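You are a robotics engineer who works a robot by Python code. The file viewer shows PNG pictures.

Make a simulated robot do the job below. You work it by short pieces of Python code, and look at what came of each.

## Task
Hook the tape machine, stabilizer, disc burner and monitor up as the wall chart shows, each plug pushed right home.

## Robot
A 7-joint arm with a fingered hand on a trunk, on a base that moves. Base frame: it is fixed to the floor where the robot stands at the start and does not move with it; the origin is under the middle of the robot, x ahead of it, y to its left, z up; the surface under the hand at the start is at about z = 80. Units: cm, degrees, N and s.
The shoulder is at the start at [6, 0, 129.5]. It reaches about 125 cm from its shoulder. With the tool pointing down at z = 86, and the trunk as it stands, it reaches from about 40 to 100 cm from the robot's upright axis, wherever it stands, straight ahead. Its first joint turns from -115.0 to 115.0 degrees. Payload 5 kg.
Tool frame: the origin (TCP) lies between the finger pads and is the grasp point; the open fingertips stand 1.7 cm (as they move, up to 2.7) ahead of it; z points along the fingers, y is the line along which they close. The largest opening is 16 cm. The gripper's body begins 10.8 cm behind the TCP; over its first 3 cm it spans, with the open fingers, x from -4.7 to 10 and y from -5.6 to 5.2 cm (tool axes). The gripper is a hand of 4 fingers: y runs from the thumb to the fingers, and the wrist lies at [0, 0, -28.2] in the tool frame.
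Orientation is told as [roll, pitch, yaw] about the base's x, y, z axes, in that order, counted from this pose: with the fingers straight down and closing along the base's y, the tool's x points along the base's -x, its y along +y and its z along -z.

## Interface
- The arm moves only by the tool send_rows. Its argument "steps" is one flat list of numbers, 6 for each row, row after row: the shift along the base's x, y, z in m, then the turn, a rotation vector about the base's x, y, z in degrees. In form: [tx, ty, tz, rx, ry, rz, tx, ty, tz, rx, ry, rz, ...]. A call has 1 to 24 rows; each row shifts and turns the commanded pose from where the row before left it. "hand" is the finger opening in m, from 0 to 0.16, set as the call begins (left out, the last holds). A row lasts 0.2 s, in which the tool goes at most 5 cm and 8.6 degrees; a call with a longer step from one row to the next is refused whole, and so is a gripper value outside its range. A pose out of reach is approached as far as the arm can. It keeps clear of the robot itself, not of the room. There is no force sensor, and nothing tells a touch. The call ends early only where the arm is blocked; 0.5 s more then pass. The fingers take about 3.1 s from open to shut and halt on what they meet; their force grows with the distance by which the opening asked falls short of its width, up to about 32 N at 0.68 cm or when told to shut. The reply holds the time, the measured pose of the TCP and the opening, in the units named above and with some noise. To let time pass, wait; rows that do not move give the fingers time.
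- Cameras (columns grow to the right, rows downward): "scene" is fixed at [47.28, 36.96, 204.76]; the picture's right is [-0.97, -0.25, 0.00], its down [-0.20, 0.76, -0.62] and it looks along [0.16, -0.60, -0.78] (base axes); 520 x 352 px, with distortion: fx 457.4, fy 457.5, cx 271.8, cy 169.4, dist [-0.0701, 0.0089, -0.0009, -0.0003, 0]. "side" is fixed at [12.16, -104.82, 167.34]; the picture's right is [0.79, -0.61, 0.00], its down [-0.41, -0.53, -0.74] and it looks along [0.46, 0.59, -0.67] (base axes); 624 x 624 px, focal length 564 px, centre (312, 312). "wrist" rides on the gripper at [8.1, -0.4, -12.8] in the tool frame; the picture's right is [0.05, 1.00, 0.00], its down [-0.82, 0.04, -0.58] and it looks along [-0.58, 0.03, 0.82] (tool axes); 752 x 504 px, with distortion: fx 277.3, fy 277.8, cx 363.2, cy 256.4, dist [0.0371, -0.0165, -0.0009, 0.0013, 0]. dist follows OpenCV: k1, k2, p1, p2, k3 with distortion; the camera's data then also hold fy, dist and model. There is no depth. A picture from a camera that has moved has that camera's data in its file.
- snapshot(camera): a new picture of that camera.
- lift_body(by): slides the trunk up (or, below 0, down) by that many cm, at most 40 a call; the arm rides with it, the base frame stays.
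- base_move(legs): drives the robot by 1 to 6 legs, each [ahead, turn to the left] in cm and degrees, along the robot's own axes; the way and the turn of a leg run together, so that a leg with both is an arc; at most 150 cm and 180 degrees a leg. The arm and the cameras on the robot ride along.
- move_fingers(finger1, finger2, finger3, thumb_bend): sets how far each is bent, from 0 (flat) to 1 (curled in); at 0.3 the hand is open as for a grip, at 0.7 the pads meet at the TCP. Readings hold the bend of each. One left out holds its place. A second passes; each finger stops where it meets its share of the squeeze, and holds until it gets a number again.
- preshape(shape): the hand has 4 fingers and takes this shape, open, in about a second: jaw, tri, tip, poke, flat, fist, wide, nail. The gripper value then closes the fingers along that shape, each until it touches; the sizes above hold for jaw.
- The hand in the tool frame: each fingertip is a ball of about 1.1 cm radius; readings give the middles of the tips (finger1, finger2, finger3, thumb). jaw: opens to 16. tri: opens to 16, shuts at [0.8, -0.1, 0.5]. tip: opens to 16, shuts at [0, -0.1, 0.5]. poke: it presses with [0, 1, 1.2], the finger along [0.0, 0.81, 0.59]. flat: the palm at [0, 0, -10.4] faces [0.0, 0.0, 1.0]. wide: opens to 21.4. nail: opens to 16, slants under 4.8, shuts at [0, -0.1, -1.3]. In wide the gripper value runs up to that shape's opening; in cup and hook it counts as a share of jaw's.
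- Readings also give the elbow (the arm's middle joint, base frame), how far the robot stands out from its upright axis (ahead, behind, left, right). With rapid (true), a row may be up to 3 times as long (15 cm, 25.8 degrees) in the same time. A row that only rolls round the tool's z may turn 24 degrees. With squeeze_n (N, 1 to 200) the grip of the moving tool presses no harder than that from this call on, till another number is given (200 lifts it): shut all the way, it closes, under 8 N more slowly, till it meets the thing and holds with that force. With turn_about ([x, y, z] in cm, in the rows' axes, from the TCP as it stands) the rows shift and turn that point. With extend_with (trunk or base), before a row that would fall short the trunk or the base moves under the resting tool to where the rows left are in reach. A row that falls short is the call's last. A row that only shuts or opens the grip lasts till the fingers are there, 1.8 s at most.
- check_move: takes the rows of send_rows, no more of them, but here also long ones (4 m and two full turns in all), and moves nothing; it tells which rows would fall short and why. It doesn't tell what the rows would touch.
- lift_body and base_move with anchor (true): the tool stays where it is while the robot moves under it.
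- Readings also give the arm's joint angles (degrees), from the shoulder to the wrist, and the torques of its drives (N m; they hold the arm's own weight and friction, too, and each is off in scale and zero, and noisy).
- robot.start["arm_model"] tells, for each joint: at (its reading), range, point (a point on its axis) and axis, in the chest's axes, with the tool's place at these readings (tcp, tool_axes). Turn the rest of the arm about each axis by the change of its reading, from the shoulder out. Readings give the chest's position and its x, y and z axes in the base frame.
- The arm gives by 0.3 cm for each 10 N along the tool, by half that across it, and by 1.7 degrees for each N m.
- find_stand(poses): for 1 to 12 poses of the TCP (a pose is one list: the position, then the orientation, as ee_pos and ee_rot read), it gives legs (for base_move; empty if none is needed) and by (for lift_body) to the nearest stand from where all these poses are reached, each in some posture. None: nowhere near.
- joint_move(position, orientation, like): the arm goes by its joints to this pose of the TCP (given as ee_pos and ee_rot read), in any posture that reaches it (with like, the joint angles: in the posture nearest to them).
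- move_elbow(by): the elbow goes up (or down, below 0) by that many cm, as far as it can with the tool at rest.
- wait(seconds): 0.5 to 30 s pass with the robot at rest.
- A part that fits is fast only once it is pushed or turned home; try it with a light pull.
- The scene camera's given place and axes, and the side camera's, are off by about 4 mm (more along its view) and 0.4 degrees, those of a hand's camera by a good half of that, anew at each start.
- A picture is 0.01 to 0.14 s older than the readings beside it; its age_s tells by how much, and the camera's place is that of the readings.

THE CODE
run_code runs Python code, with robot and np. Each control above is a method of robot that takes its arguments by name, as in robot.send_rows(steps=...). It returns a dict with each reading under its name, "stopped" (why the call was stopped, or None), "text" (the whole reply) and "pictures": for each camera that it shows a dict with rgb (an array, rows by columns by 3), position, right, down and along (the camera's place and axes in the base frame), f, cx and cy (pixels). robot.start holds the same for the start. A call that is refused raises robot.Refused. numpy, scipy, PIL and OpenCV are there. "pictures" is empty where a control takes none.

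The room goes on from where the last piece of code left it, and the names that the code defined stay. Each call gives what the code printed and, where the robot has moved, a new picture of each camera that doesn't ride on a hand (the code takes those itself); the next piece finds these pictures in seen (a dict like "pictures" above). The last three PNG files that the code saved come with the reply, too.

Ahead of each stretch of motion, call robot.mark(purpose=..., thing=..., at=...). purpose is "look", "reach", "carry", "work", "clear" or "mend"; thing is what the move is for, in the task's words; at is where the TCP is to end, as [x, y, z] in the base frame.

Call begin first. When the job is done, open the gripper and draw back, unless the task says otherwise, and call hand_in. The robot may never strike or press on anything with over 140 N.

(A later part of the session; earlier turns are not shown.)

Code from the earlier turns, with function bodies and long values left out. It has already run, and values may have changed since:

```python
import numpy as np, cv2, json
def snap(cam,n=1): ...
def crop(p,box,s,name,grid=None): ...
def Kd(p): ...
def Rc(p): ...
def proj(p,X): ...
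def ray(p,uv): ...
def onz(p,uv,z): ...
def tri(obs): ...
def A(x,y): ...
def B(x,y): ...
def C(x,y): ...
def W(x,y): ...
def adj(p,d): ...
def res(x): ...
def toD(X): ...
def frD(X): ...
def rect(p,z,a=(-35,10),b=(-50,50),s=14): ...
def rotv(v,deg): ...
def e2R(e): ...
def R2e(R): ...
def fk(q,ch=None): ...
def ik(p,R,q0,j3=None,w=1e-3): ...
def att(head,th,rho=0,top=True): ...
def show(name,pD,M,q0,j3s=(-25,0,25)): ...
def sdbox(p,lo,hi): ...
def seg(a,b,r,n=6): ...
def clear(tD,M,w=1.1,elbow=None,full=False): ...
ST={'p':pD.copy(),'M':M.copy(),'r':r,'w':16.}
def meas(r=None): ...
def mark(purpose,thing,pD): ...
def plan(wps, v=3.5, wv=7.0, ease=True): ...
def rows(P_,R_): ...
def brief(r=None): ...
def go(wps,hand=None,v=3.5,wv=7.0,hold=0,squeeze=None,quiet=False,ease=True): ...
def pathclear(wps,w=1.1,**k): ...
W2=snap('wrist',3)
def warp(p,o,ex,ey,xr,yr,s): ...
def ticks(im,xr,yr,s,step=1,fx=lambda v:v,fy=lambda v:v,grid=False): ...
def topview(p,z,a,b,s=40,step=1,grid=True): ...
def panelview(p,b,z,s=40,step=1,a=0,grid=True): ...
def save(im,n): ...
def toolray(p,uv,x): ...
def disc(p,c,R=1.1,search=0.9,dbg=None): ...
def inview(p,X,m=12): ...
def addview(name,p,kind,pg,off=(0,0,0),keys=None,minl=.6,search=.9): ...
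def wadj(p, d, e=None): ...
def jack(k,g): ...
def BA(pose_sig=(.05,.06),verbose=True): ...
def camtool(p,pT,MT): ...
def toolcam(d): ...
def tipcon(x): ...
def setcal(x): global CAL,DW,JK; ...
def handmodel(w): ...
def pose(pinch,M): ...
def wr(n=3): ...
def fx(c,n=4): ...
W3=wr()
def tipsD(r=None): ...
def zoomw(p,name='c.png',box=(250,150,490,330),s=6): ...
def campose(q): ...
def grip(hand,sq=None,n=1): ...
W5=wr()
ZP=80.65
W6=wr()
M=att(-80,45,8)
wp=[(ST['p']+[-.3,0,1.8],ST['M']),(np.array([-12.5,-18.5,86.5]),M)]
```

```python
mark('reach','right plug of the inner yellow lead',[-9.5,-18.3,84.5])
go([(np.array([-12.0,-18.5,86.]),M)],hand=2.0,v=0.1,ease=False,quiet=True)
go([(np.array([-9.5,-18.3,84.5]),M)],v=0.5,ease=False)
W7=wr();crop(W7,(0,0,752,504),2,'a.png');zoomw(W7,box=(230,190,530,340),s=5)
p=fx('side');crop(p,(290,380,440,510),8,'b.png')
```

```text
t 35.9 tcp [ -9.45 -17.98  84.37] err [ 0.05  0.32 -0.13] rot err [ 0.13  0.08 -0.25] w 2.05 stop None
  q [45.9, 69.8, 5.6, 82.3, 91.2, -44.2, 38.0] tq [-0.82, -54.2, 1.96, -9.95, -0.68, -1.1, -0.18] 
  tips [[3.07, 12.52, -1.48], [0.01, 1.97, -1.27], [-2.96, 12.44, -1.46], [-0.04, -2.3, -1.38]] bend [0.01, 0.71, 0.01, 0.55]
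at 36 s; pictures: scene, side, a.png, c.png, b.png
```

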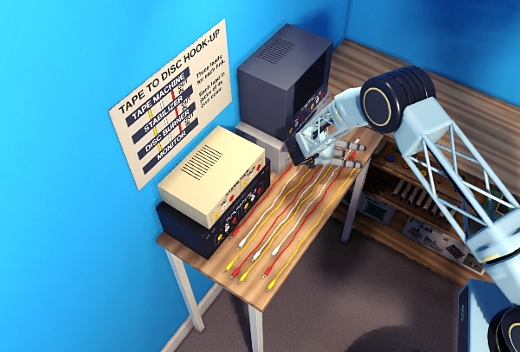

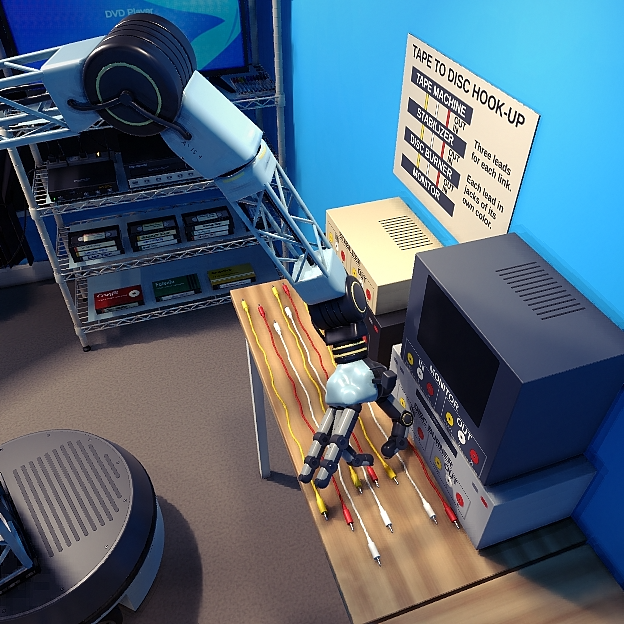

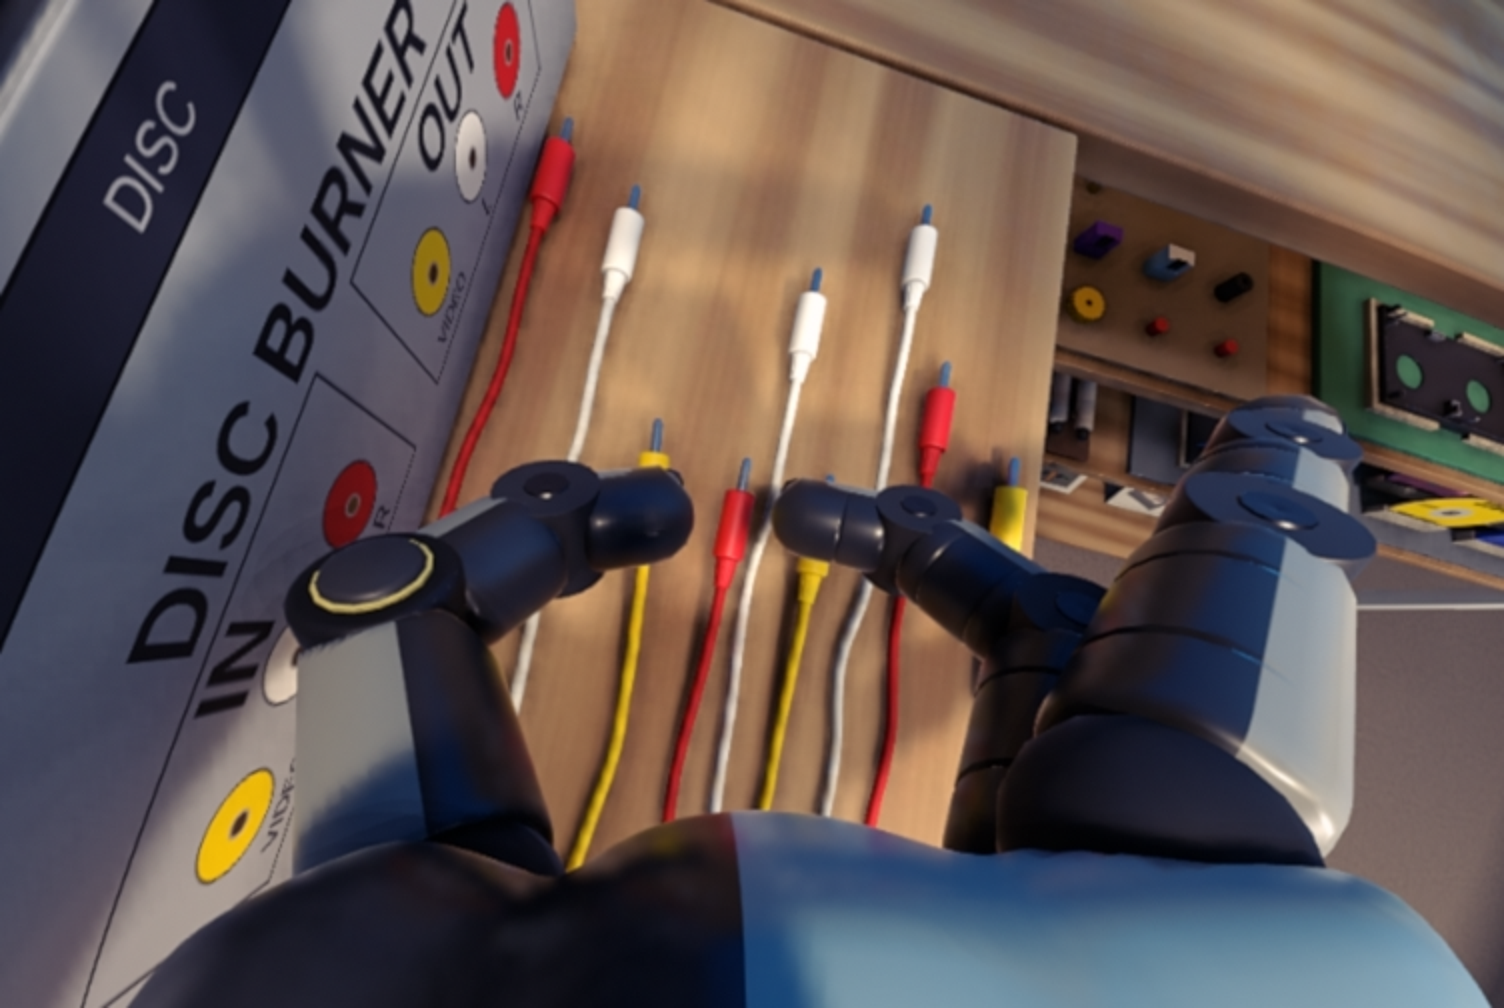

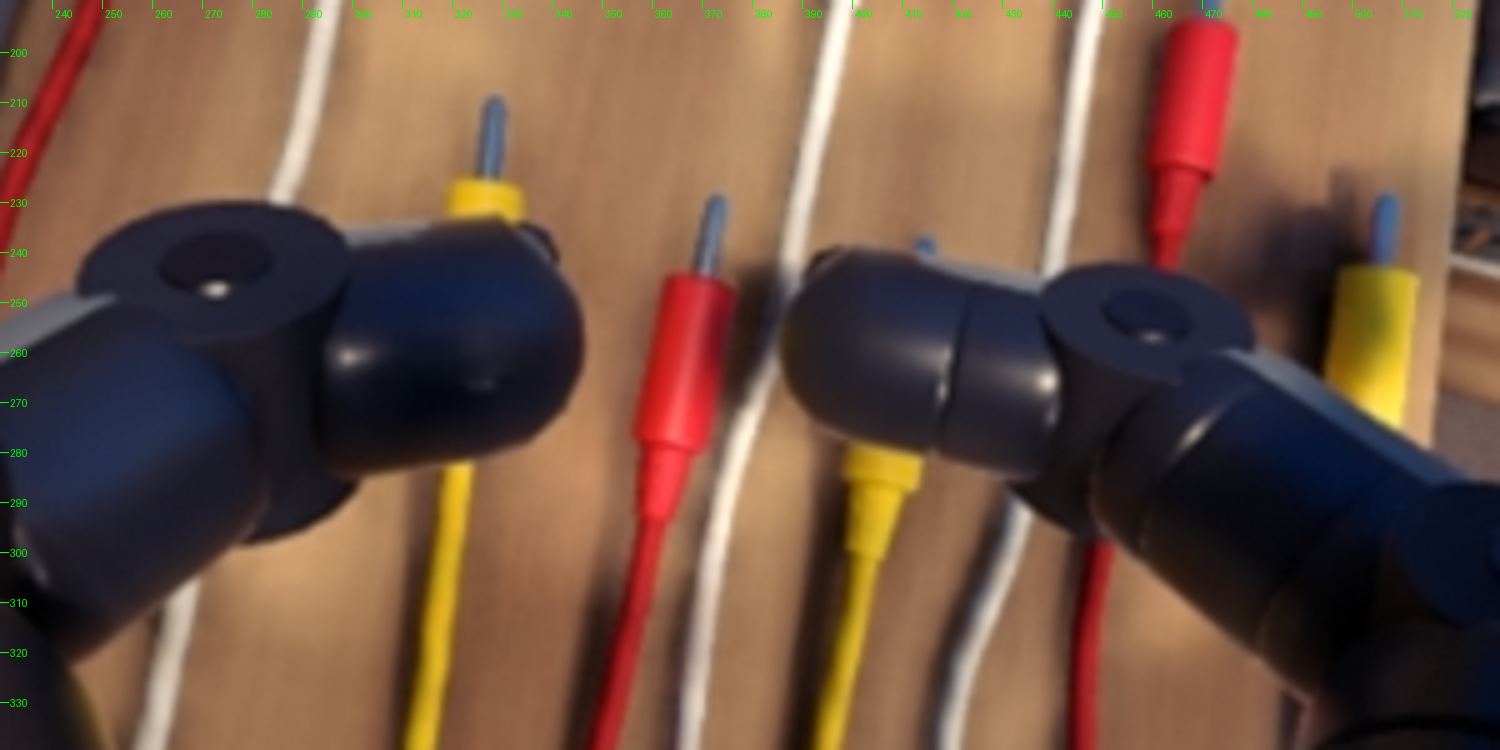

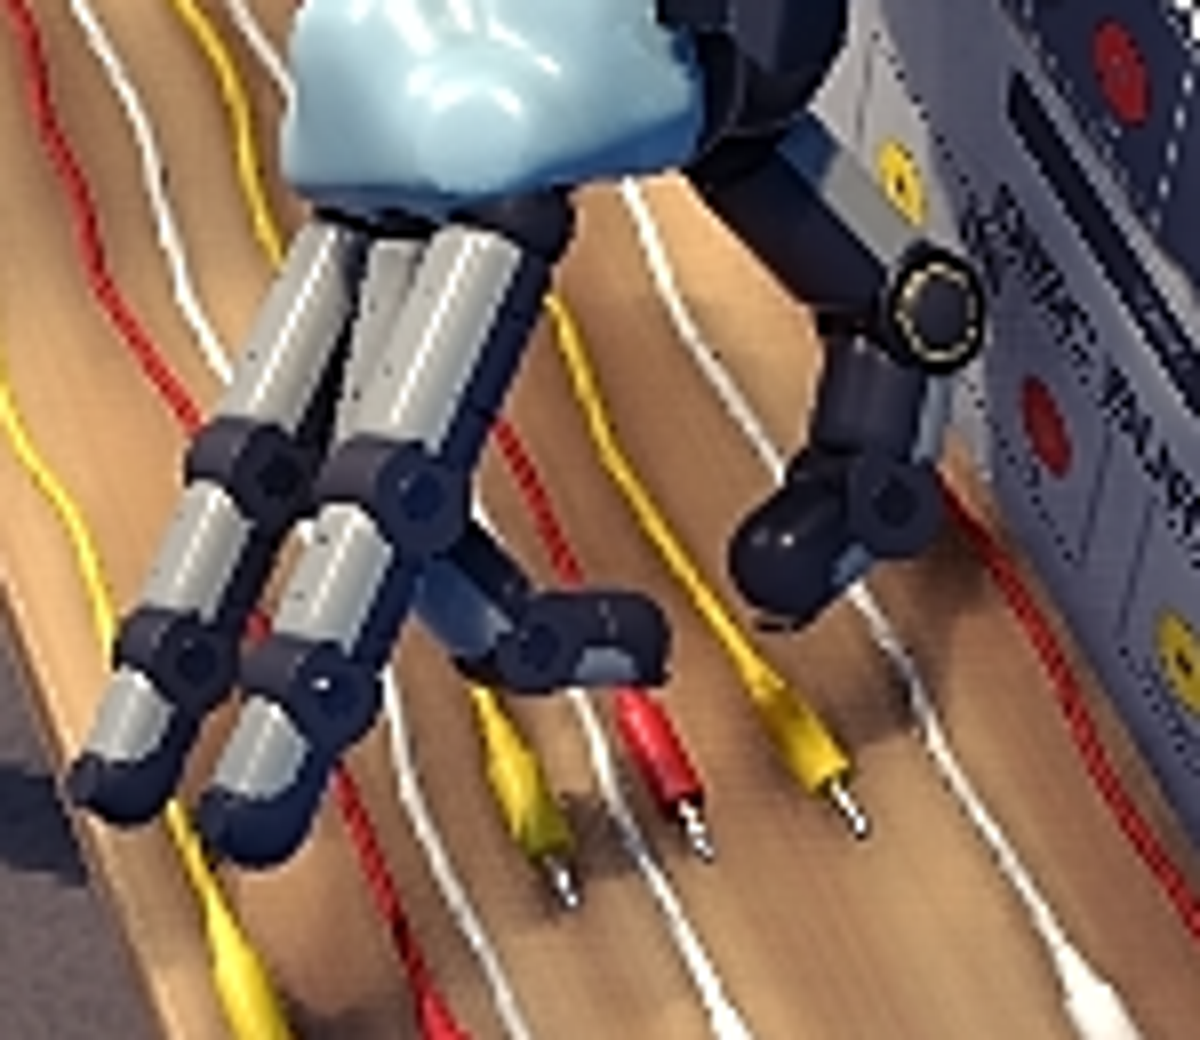

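```python
TC=toolcam(DW)
def tray(uv,x): 
    v=ray(TC,np.array(uv,float));o=TC['position'];return o+v*(x-o[0])/v[0]
for n,uv,x in [('th dip',(273,243),1.4),('th pip',W(372,578),1.6),('f dip',(459,252),1.2),('f pip',W(1078,603),1.3),('th nail',(339.5,236.5),.6),('th nail2',(341,241),0),('f nail',(393,241),.55),('thumb',(324,258),0),('f2',(405,259),0)]: print(n,tray(uv,x))
print(proj(TC,[[0,-2.3,-1.38],[0,1.97,-1.27]]))
crop(W7,(300,220,430,290),12,'c.png',10)
```

```text
th dip [ 1.4  -4.39 -2.23]
th pip [ 1.6  -6.48 -5.71]
f dip [ 1.2   4.42 -2.01]
f pip [ 1.3   6.49 -5.32]
th nail [ 0.6  -1.47 -0.07]
th nail2 [ 0.   -1.42  0.44]
f nail [ 0.55  1.47 -0.21]
thumb [ 0.   -2.19 -1.3 ]
f2 [ 0.    2.09 -1.08]
[[321.74 258.77]
 [403.1  260.97]]
at 36 s; pictures: c.png
```

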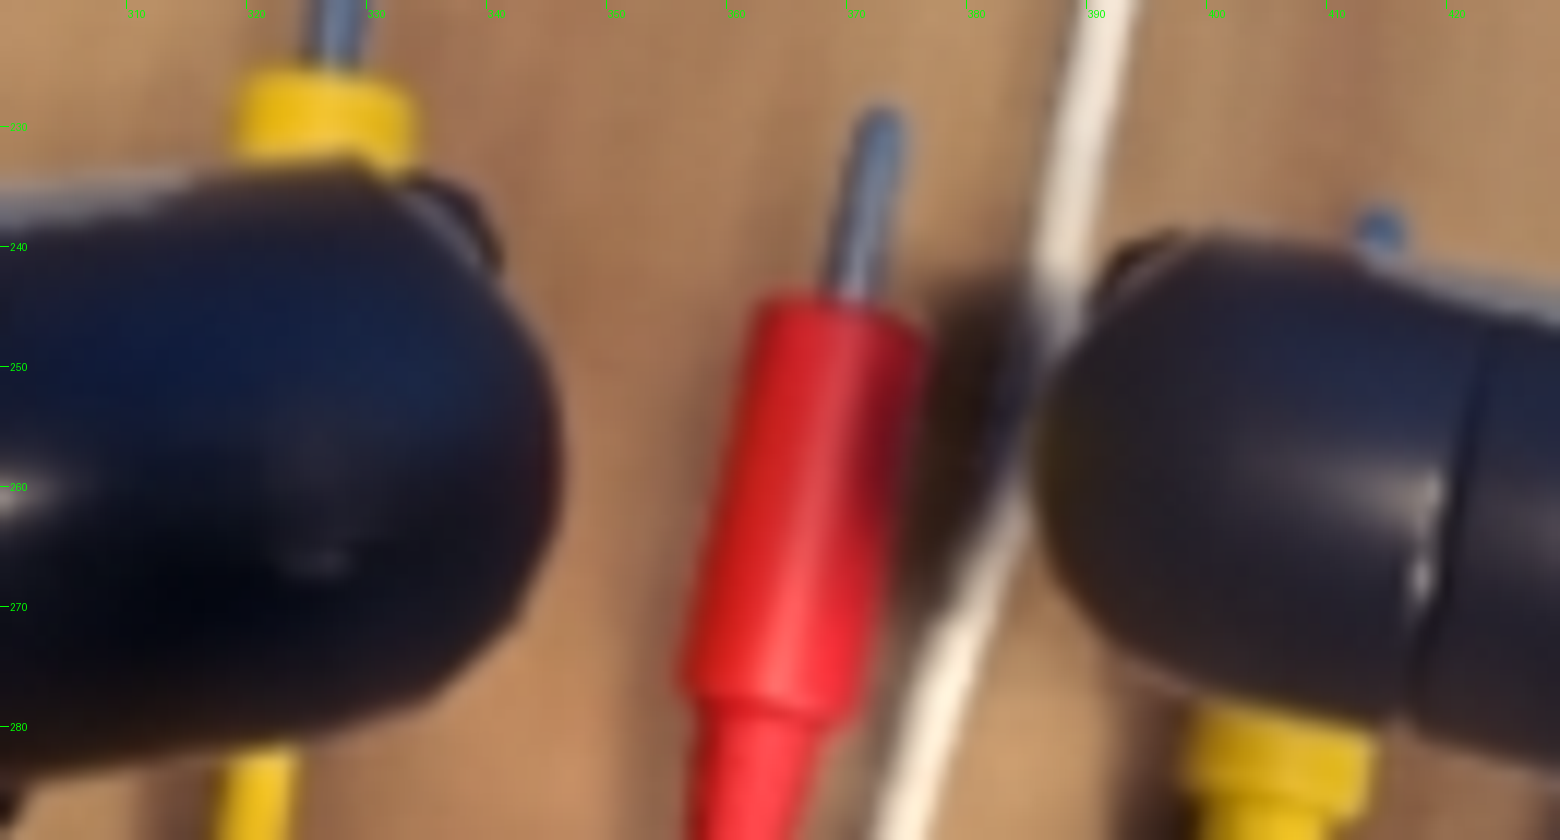

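```python
hm_tip=handmodel
def handmodel(w):
    m=hm_tip(w);h=w/2+1.1;k=h-2.1
    m['thumb']=np.array(seg([0,-h-.15,-1.35],[0,-4.39-k*.95,-2.23],1.15)+seg([0,-4.39-k*.95,-2.23],[0,-6.48-k*.5,-5.71],1.3)+seg([0,-6.48-k*.5,-5.71],[0,-4.2,-11.5],1.45)+seg([-.45,-h+.45,-.2],[.45,-h+.45,-.2],.2,2))
    m['f2']=np.array(seg([0,h-.12,-1.25],[0,4.42+k*.95,-2.01],1.1)+seg([0,4.42+k*.95,-2.01],[0,6.49+k*.5,-5.32],1.15)+seg([0,6.49+k*.5,-5.32],[0,4,-11.5],1.25)+seg([-.45,h-.6,-.2],[.45,h-.6,-.2],.2,2))
    return m
PIN=np.array([0,-0.13,-1.3])
for ps in (22,25,28): print(ps,clear(*pose([-7.28,-17.85,81.7],att(-90+ps,50,11.5)),w=1.4,full=True))
M=att(-65,50,11.5)
wp=[pose([-7.5,-17.9,83.2],M),pose([-7.28,-17.85,82.4],M),pose([-7.28,-17.85,81.5],M)]
print(pathclear(wp,1.6,v=1.0,wv=4))
go(wp,hand=1.5,v=1.0,wv=4)
print(tipsD())
W8=wr();zoomw(W8,box=(260,180,470,320),s=7)
p=fx('side');crop(p,(320,410,440,510),9,'b.png')
```

```text
22 [('thumb/table', 0.2), ('thumb/burn', 0.6), ('f2/table', 0.7), ('f3/table', 0.9), ('palm/burn', 2.8), ('palm/mon', 3.4), ('cam/mon', 3.6), ('cam/burn', 3.9)]
25 [('thumb/table', 0.2), ('f2/table', 0.7), ('f3/table', 0.9), ('thumb/burn', 0.9), ('palm/burn', 3.2), ('cam/mon', 3.9), ('palm/mon', 3.9), ('palm/table', 4.1)]
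28 [('thumb/table', 0.2), ('f2/table', 0.7), ('f3/table', 0.9), ('thumb/burn', 1.2), ('palm/burn', 3.6), ('palm/table', 4.1), ('cam/mon', 4.2), ('cam/burn', 4.4)]
(8, [('thumb/table', -0.0), ('f2/table', 0.6), ('f3/table', 0.7), ('thumb/burn', 0.8), ('palm/mon', 3.2), ('palm/burn', 3.2)])
t 37.9 tcp [ -6.95 -18.69  80.92] err [0.17 0.18 0.21] rot err [ 0.19 -0.32 -0.23] w 1.39 stop None
  q [42.9, 73.8, 0.0, 83.0, 70.9, -39.1, 46.9] tq [-0.79, -45.93, 2.26, -4.68, 0.03, 0.04, -0.29] 
  tips [[3.07, 12.52, -1.48], [-0.04, 1.76, -1.11], [-2.96, 12.44, -1.46], [0.0, -1.88, -1.4]] bend [0.01, 0.71, 0.02, 0.58]
[[-17.18 -24.34  86.58]
 [ -8.77 -18.57  81.93]
 [-19.54 -21.17  82.02]
 [ -5.57 -16.87  81.44]]
at 38 s; pictures: scene, side, c.png, b.png
```

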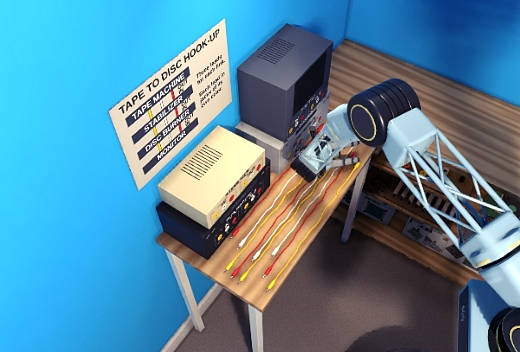

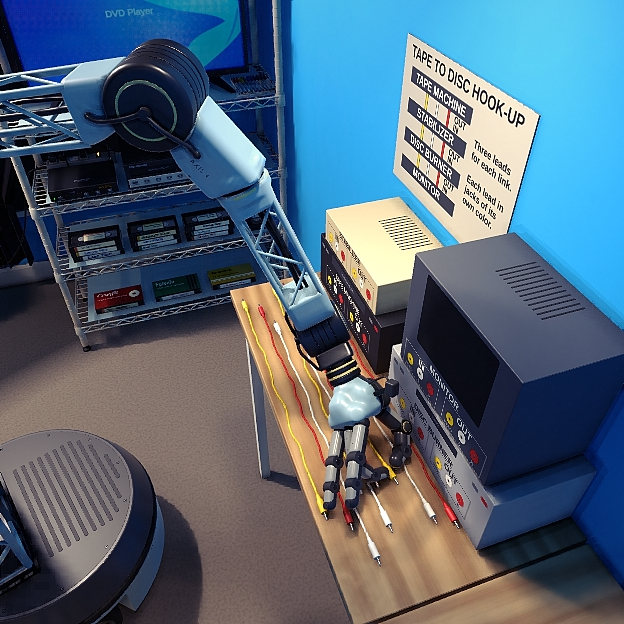

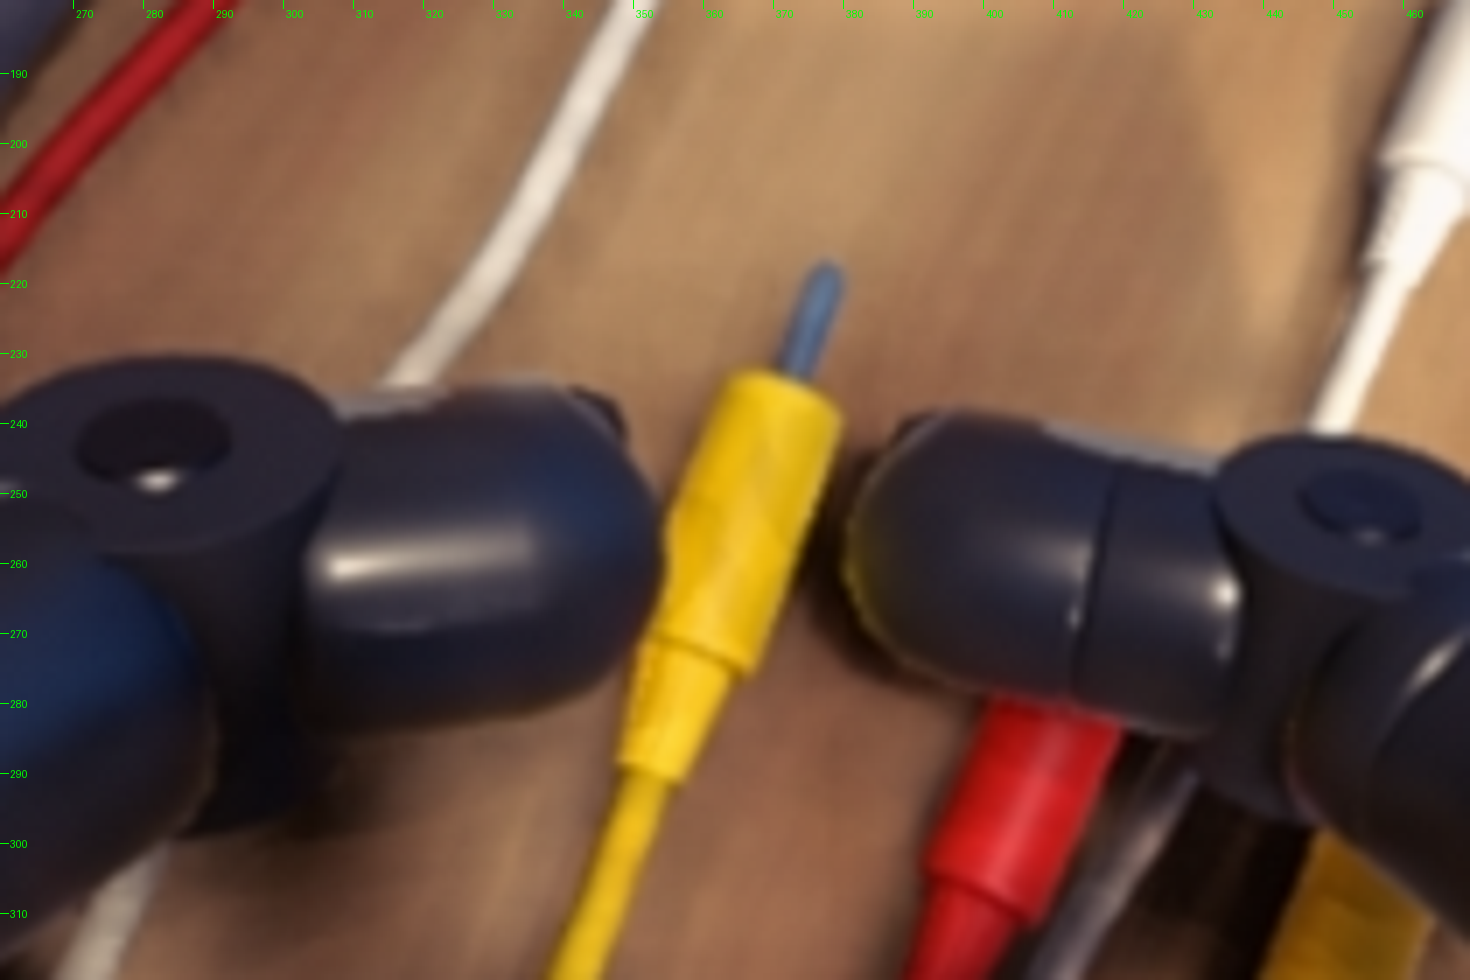

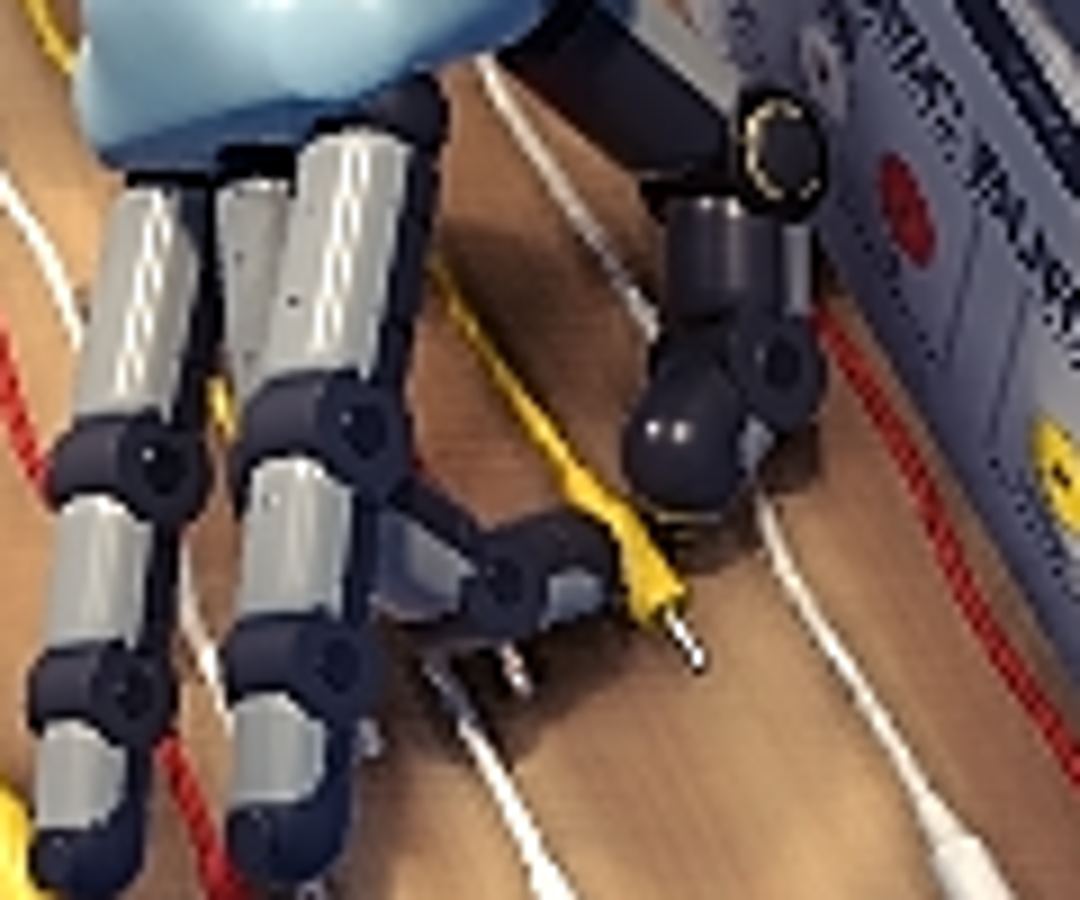

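```python
grip(0,5)
print(tipsD())
W9=wr();zoomw(W9,box=(280,190,450,310),s=8)
```

```text
t 39.4 tcp [ -6.86 -18.75  80.92] err [0.26 0.13 0.21] rot err [ 0.39 -0.25 -0.06] w 0.19 stop None
  q [42.9, 73.8, 0.1, 82.9, 71.1, -39.2, 46.7] tq [1.83, -45.1, -1.01, -5.51, 0.55, -0.88, -0.35] 
  tips [[2.98, 11.19, -0.48], [0.14, 1.07, -1.14], [-3.05, 11.19, -0.48], [-0.05, -1.5, -1.38]] bend [0.13, 0.74, 0.12, 0.6]
[[-15.7  -24.59  85.61]
 [ -8.   -18.41  81.95]
 [-18.15 -21.43  81.1 ]
 [ -5.84 -17.07  81.47]]
at 40 s; pictures: scene, side, c.png
```

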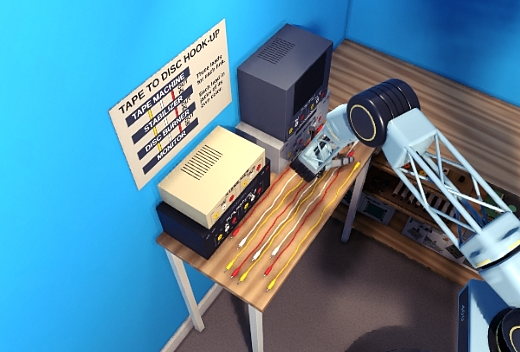

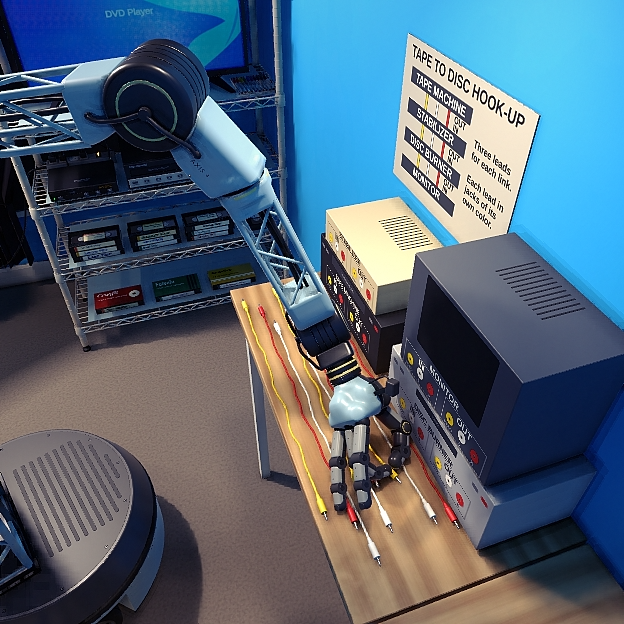

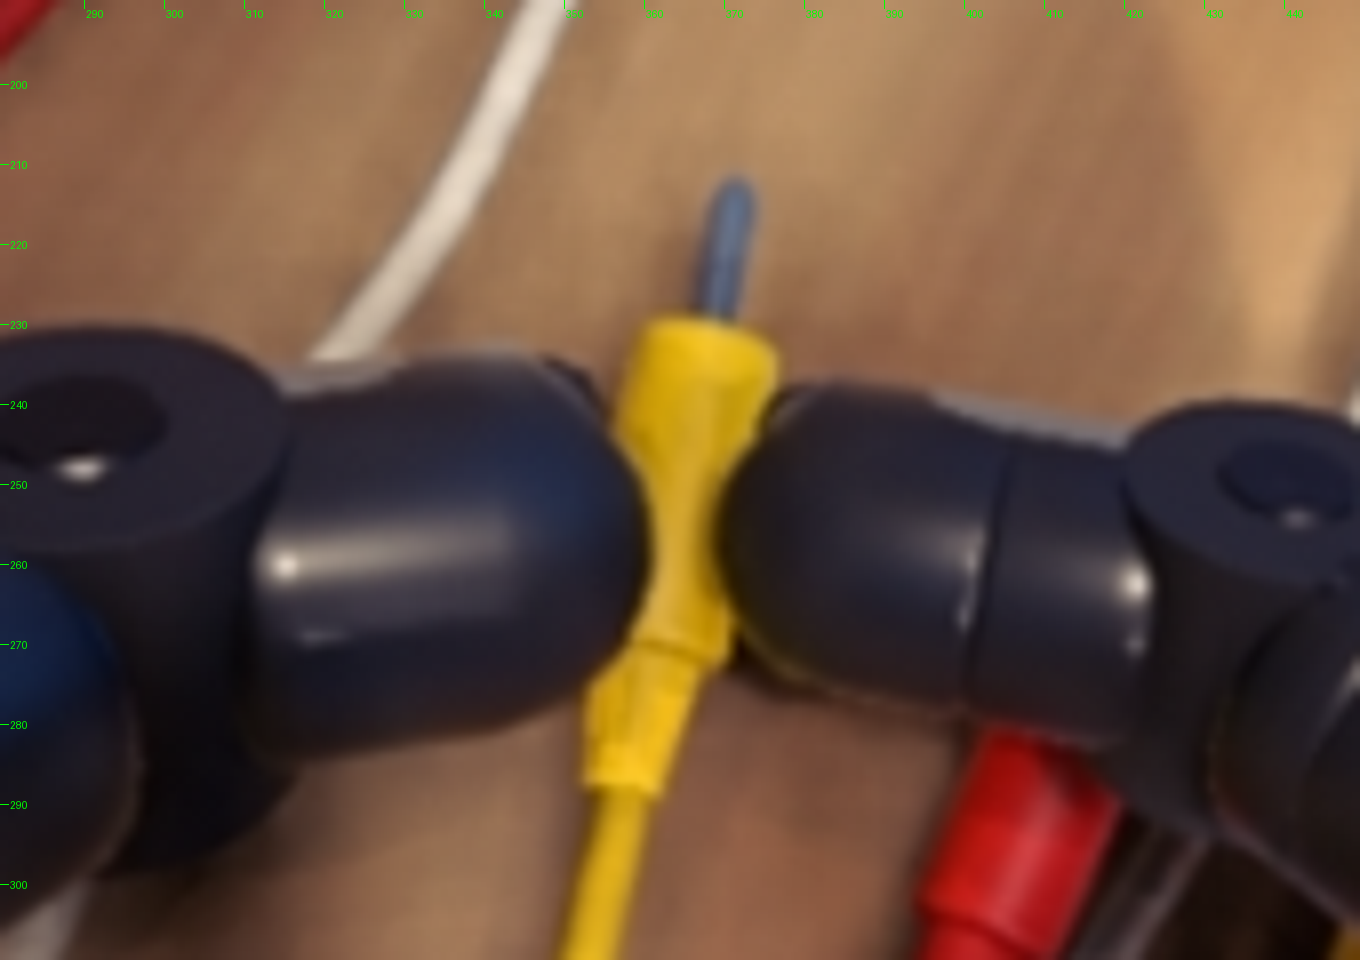

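```python
mark('carry','right plug of the inner yellow lead',ST['p']+[0,0,4])
go([(ST['p']+[0.1,0,4.0],ST['M'])],v=0.8)
print(tipsD())
W10=wr();zoomw(W10,box=(280,190,450,310),s=8)
p=fx('side');crop(p,(320,390,440,510),9,'b.png')
```

```text
t 41.9 tcp [ -6.8  -18.88  84.73] err [ 0.22 -0.01  0.02] rot err [ 0.06  0.16 -0.06] w 0.16 stop None
  q [42.9, 69.8, 0.1, 85.7, 72.7, -39.0, 44.3] tq [-0.63, -51.75, -0.06, -9.47, -0.47, -1.36, -0.13] 
  tips [[3.04, 9.92, 0.17], [0.14, 1.07, -1.14], [-2.99, 10.14, 0.18], [-0.05, -1.5, -1.38]] bend [0.23, 0.74, 0.22, 0.6]
[[-14.33 -24.69  88.9 ]
 [ -7.93 -18.55  85.77]
 [-17.   -21.66  84.42]
 [ -5.78 -17.21  85.26]]
at 42 s; pictures: scene, side, c.png, b.png
```

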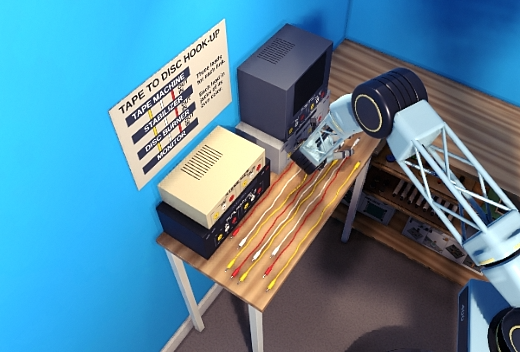

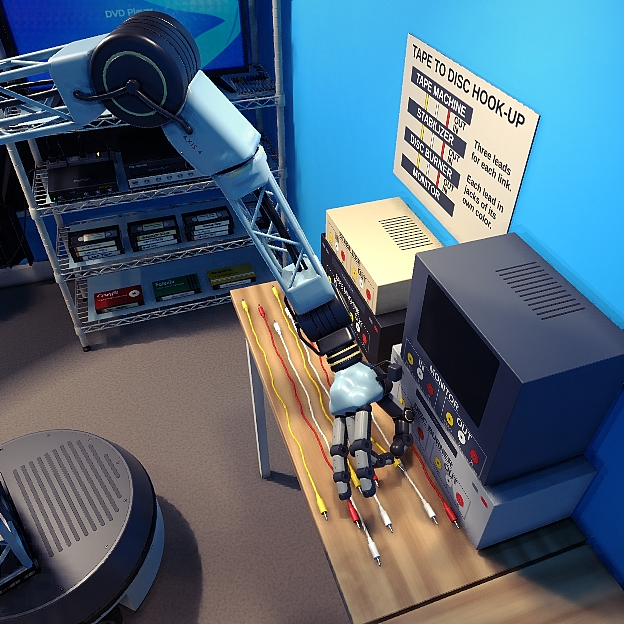

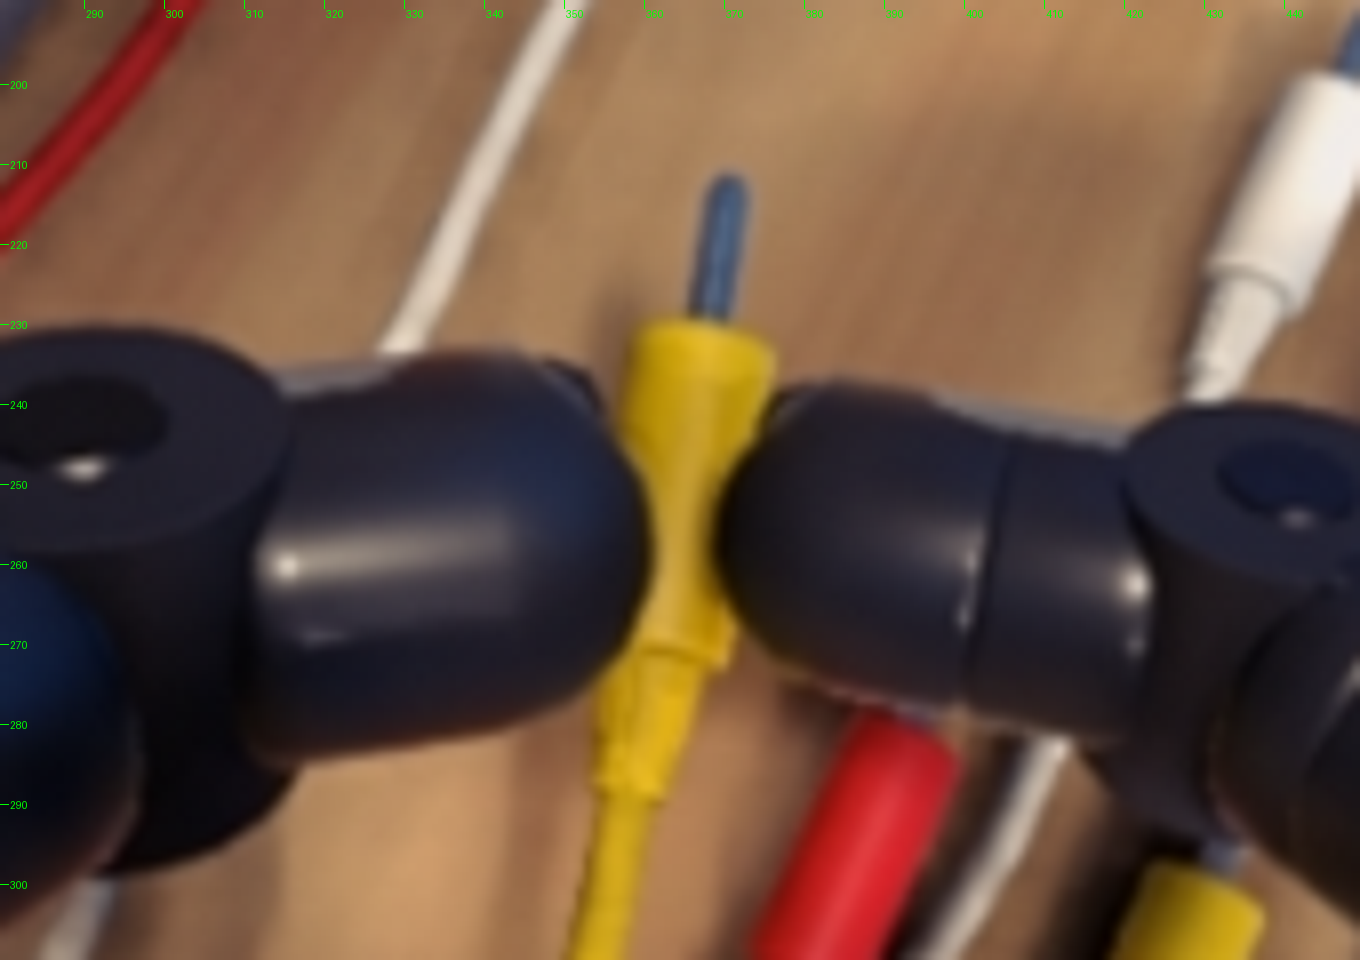

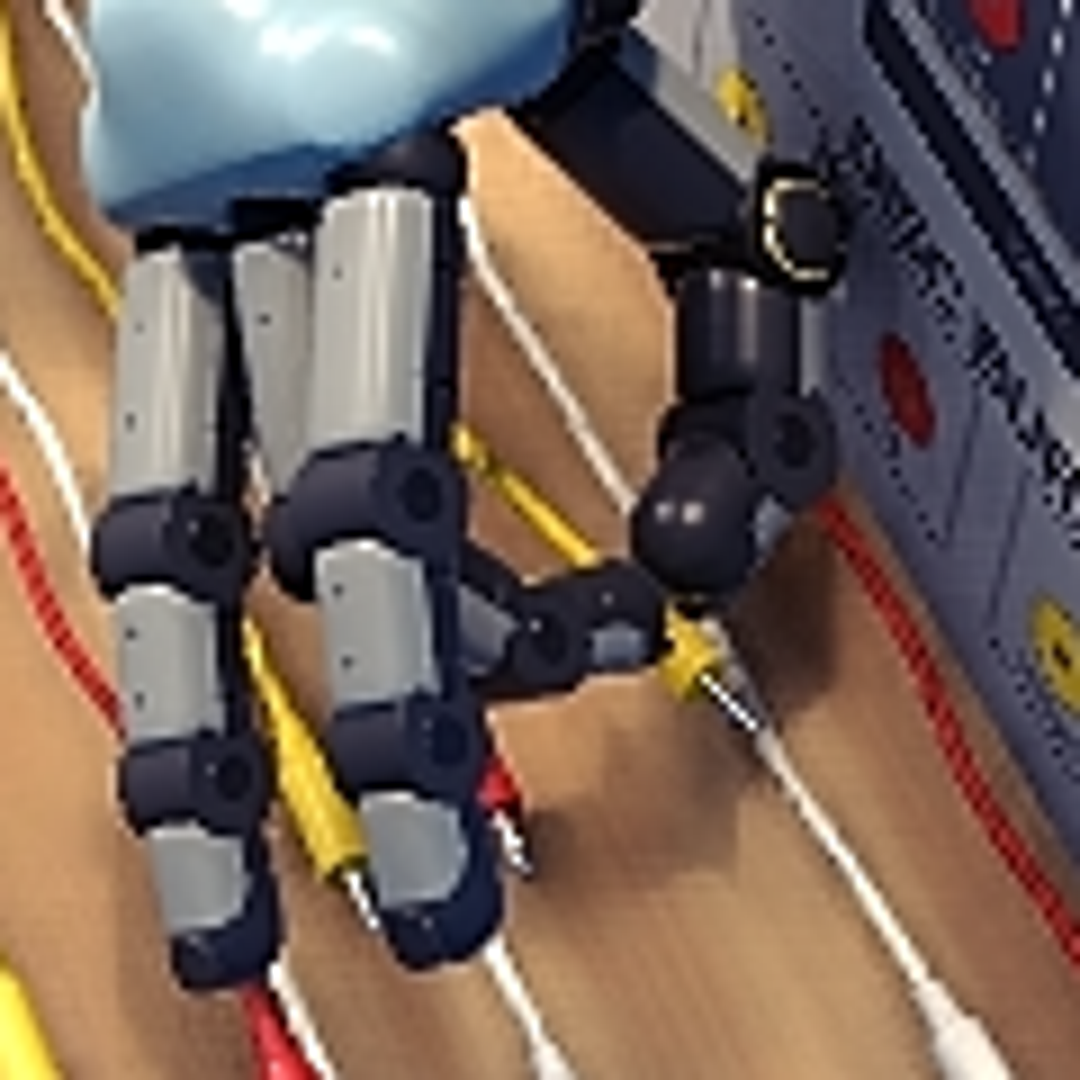

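```python
ZP=80.55
def prof(p,P0,P1,z,s=100,half=1.0,ext=.6):
    P0=np.r_[P0,z];P1=np.r_[P1,z];ex=(P1-P0)/np.linalg.norm(P1-P0);ey=np.cross(ex,[0,0,1])
    L=np.linalg.norm(P1-P0);xr=(-ext,L+ext);yr=(-half,half)
    return ticks(warp(p,P0,ex,ey,xr,yr,s),xr,yr,s,.5,grid=True)
W2c=wadj(W2,DW)
ims=[prof(W3,[-6.87,-16.3],[-6.87,-21.0],ZP,200),prof(W2c,[-9.75,-15.7],[-9.75,-20.4],ZP,200),prof(W3,[-11.5,-23.7],[-11.5,-28.4],ZP,200)]
save(np.vstack([i[:,:1170] for i in ims]),'a.png')
SD=fx('side',6);crop(SD,(385,450,415,480),30,'b.png',5)
crop(W10,(340,200,400,300),14,'c.png',10)
```

```text
at 42 s; pictures: a.png, b.png, c.png
```

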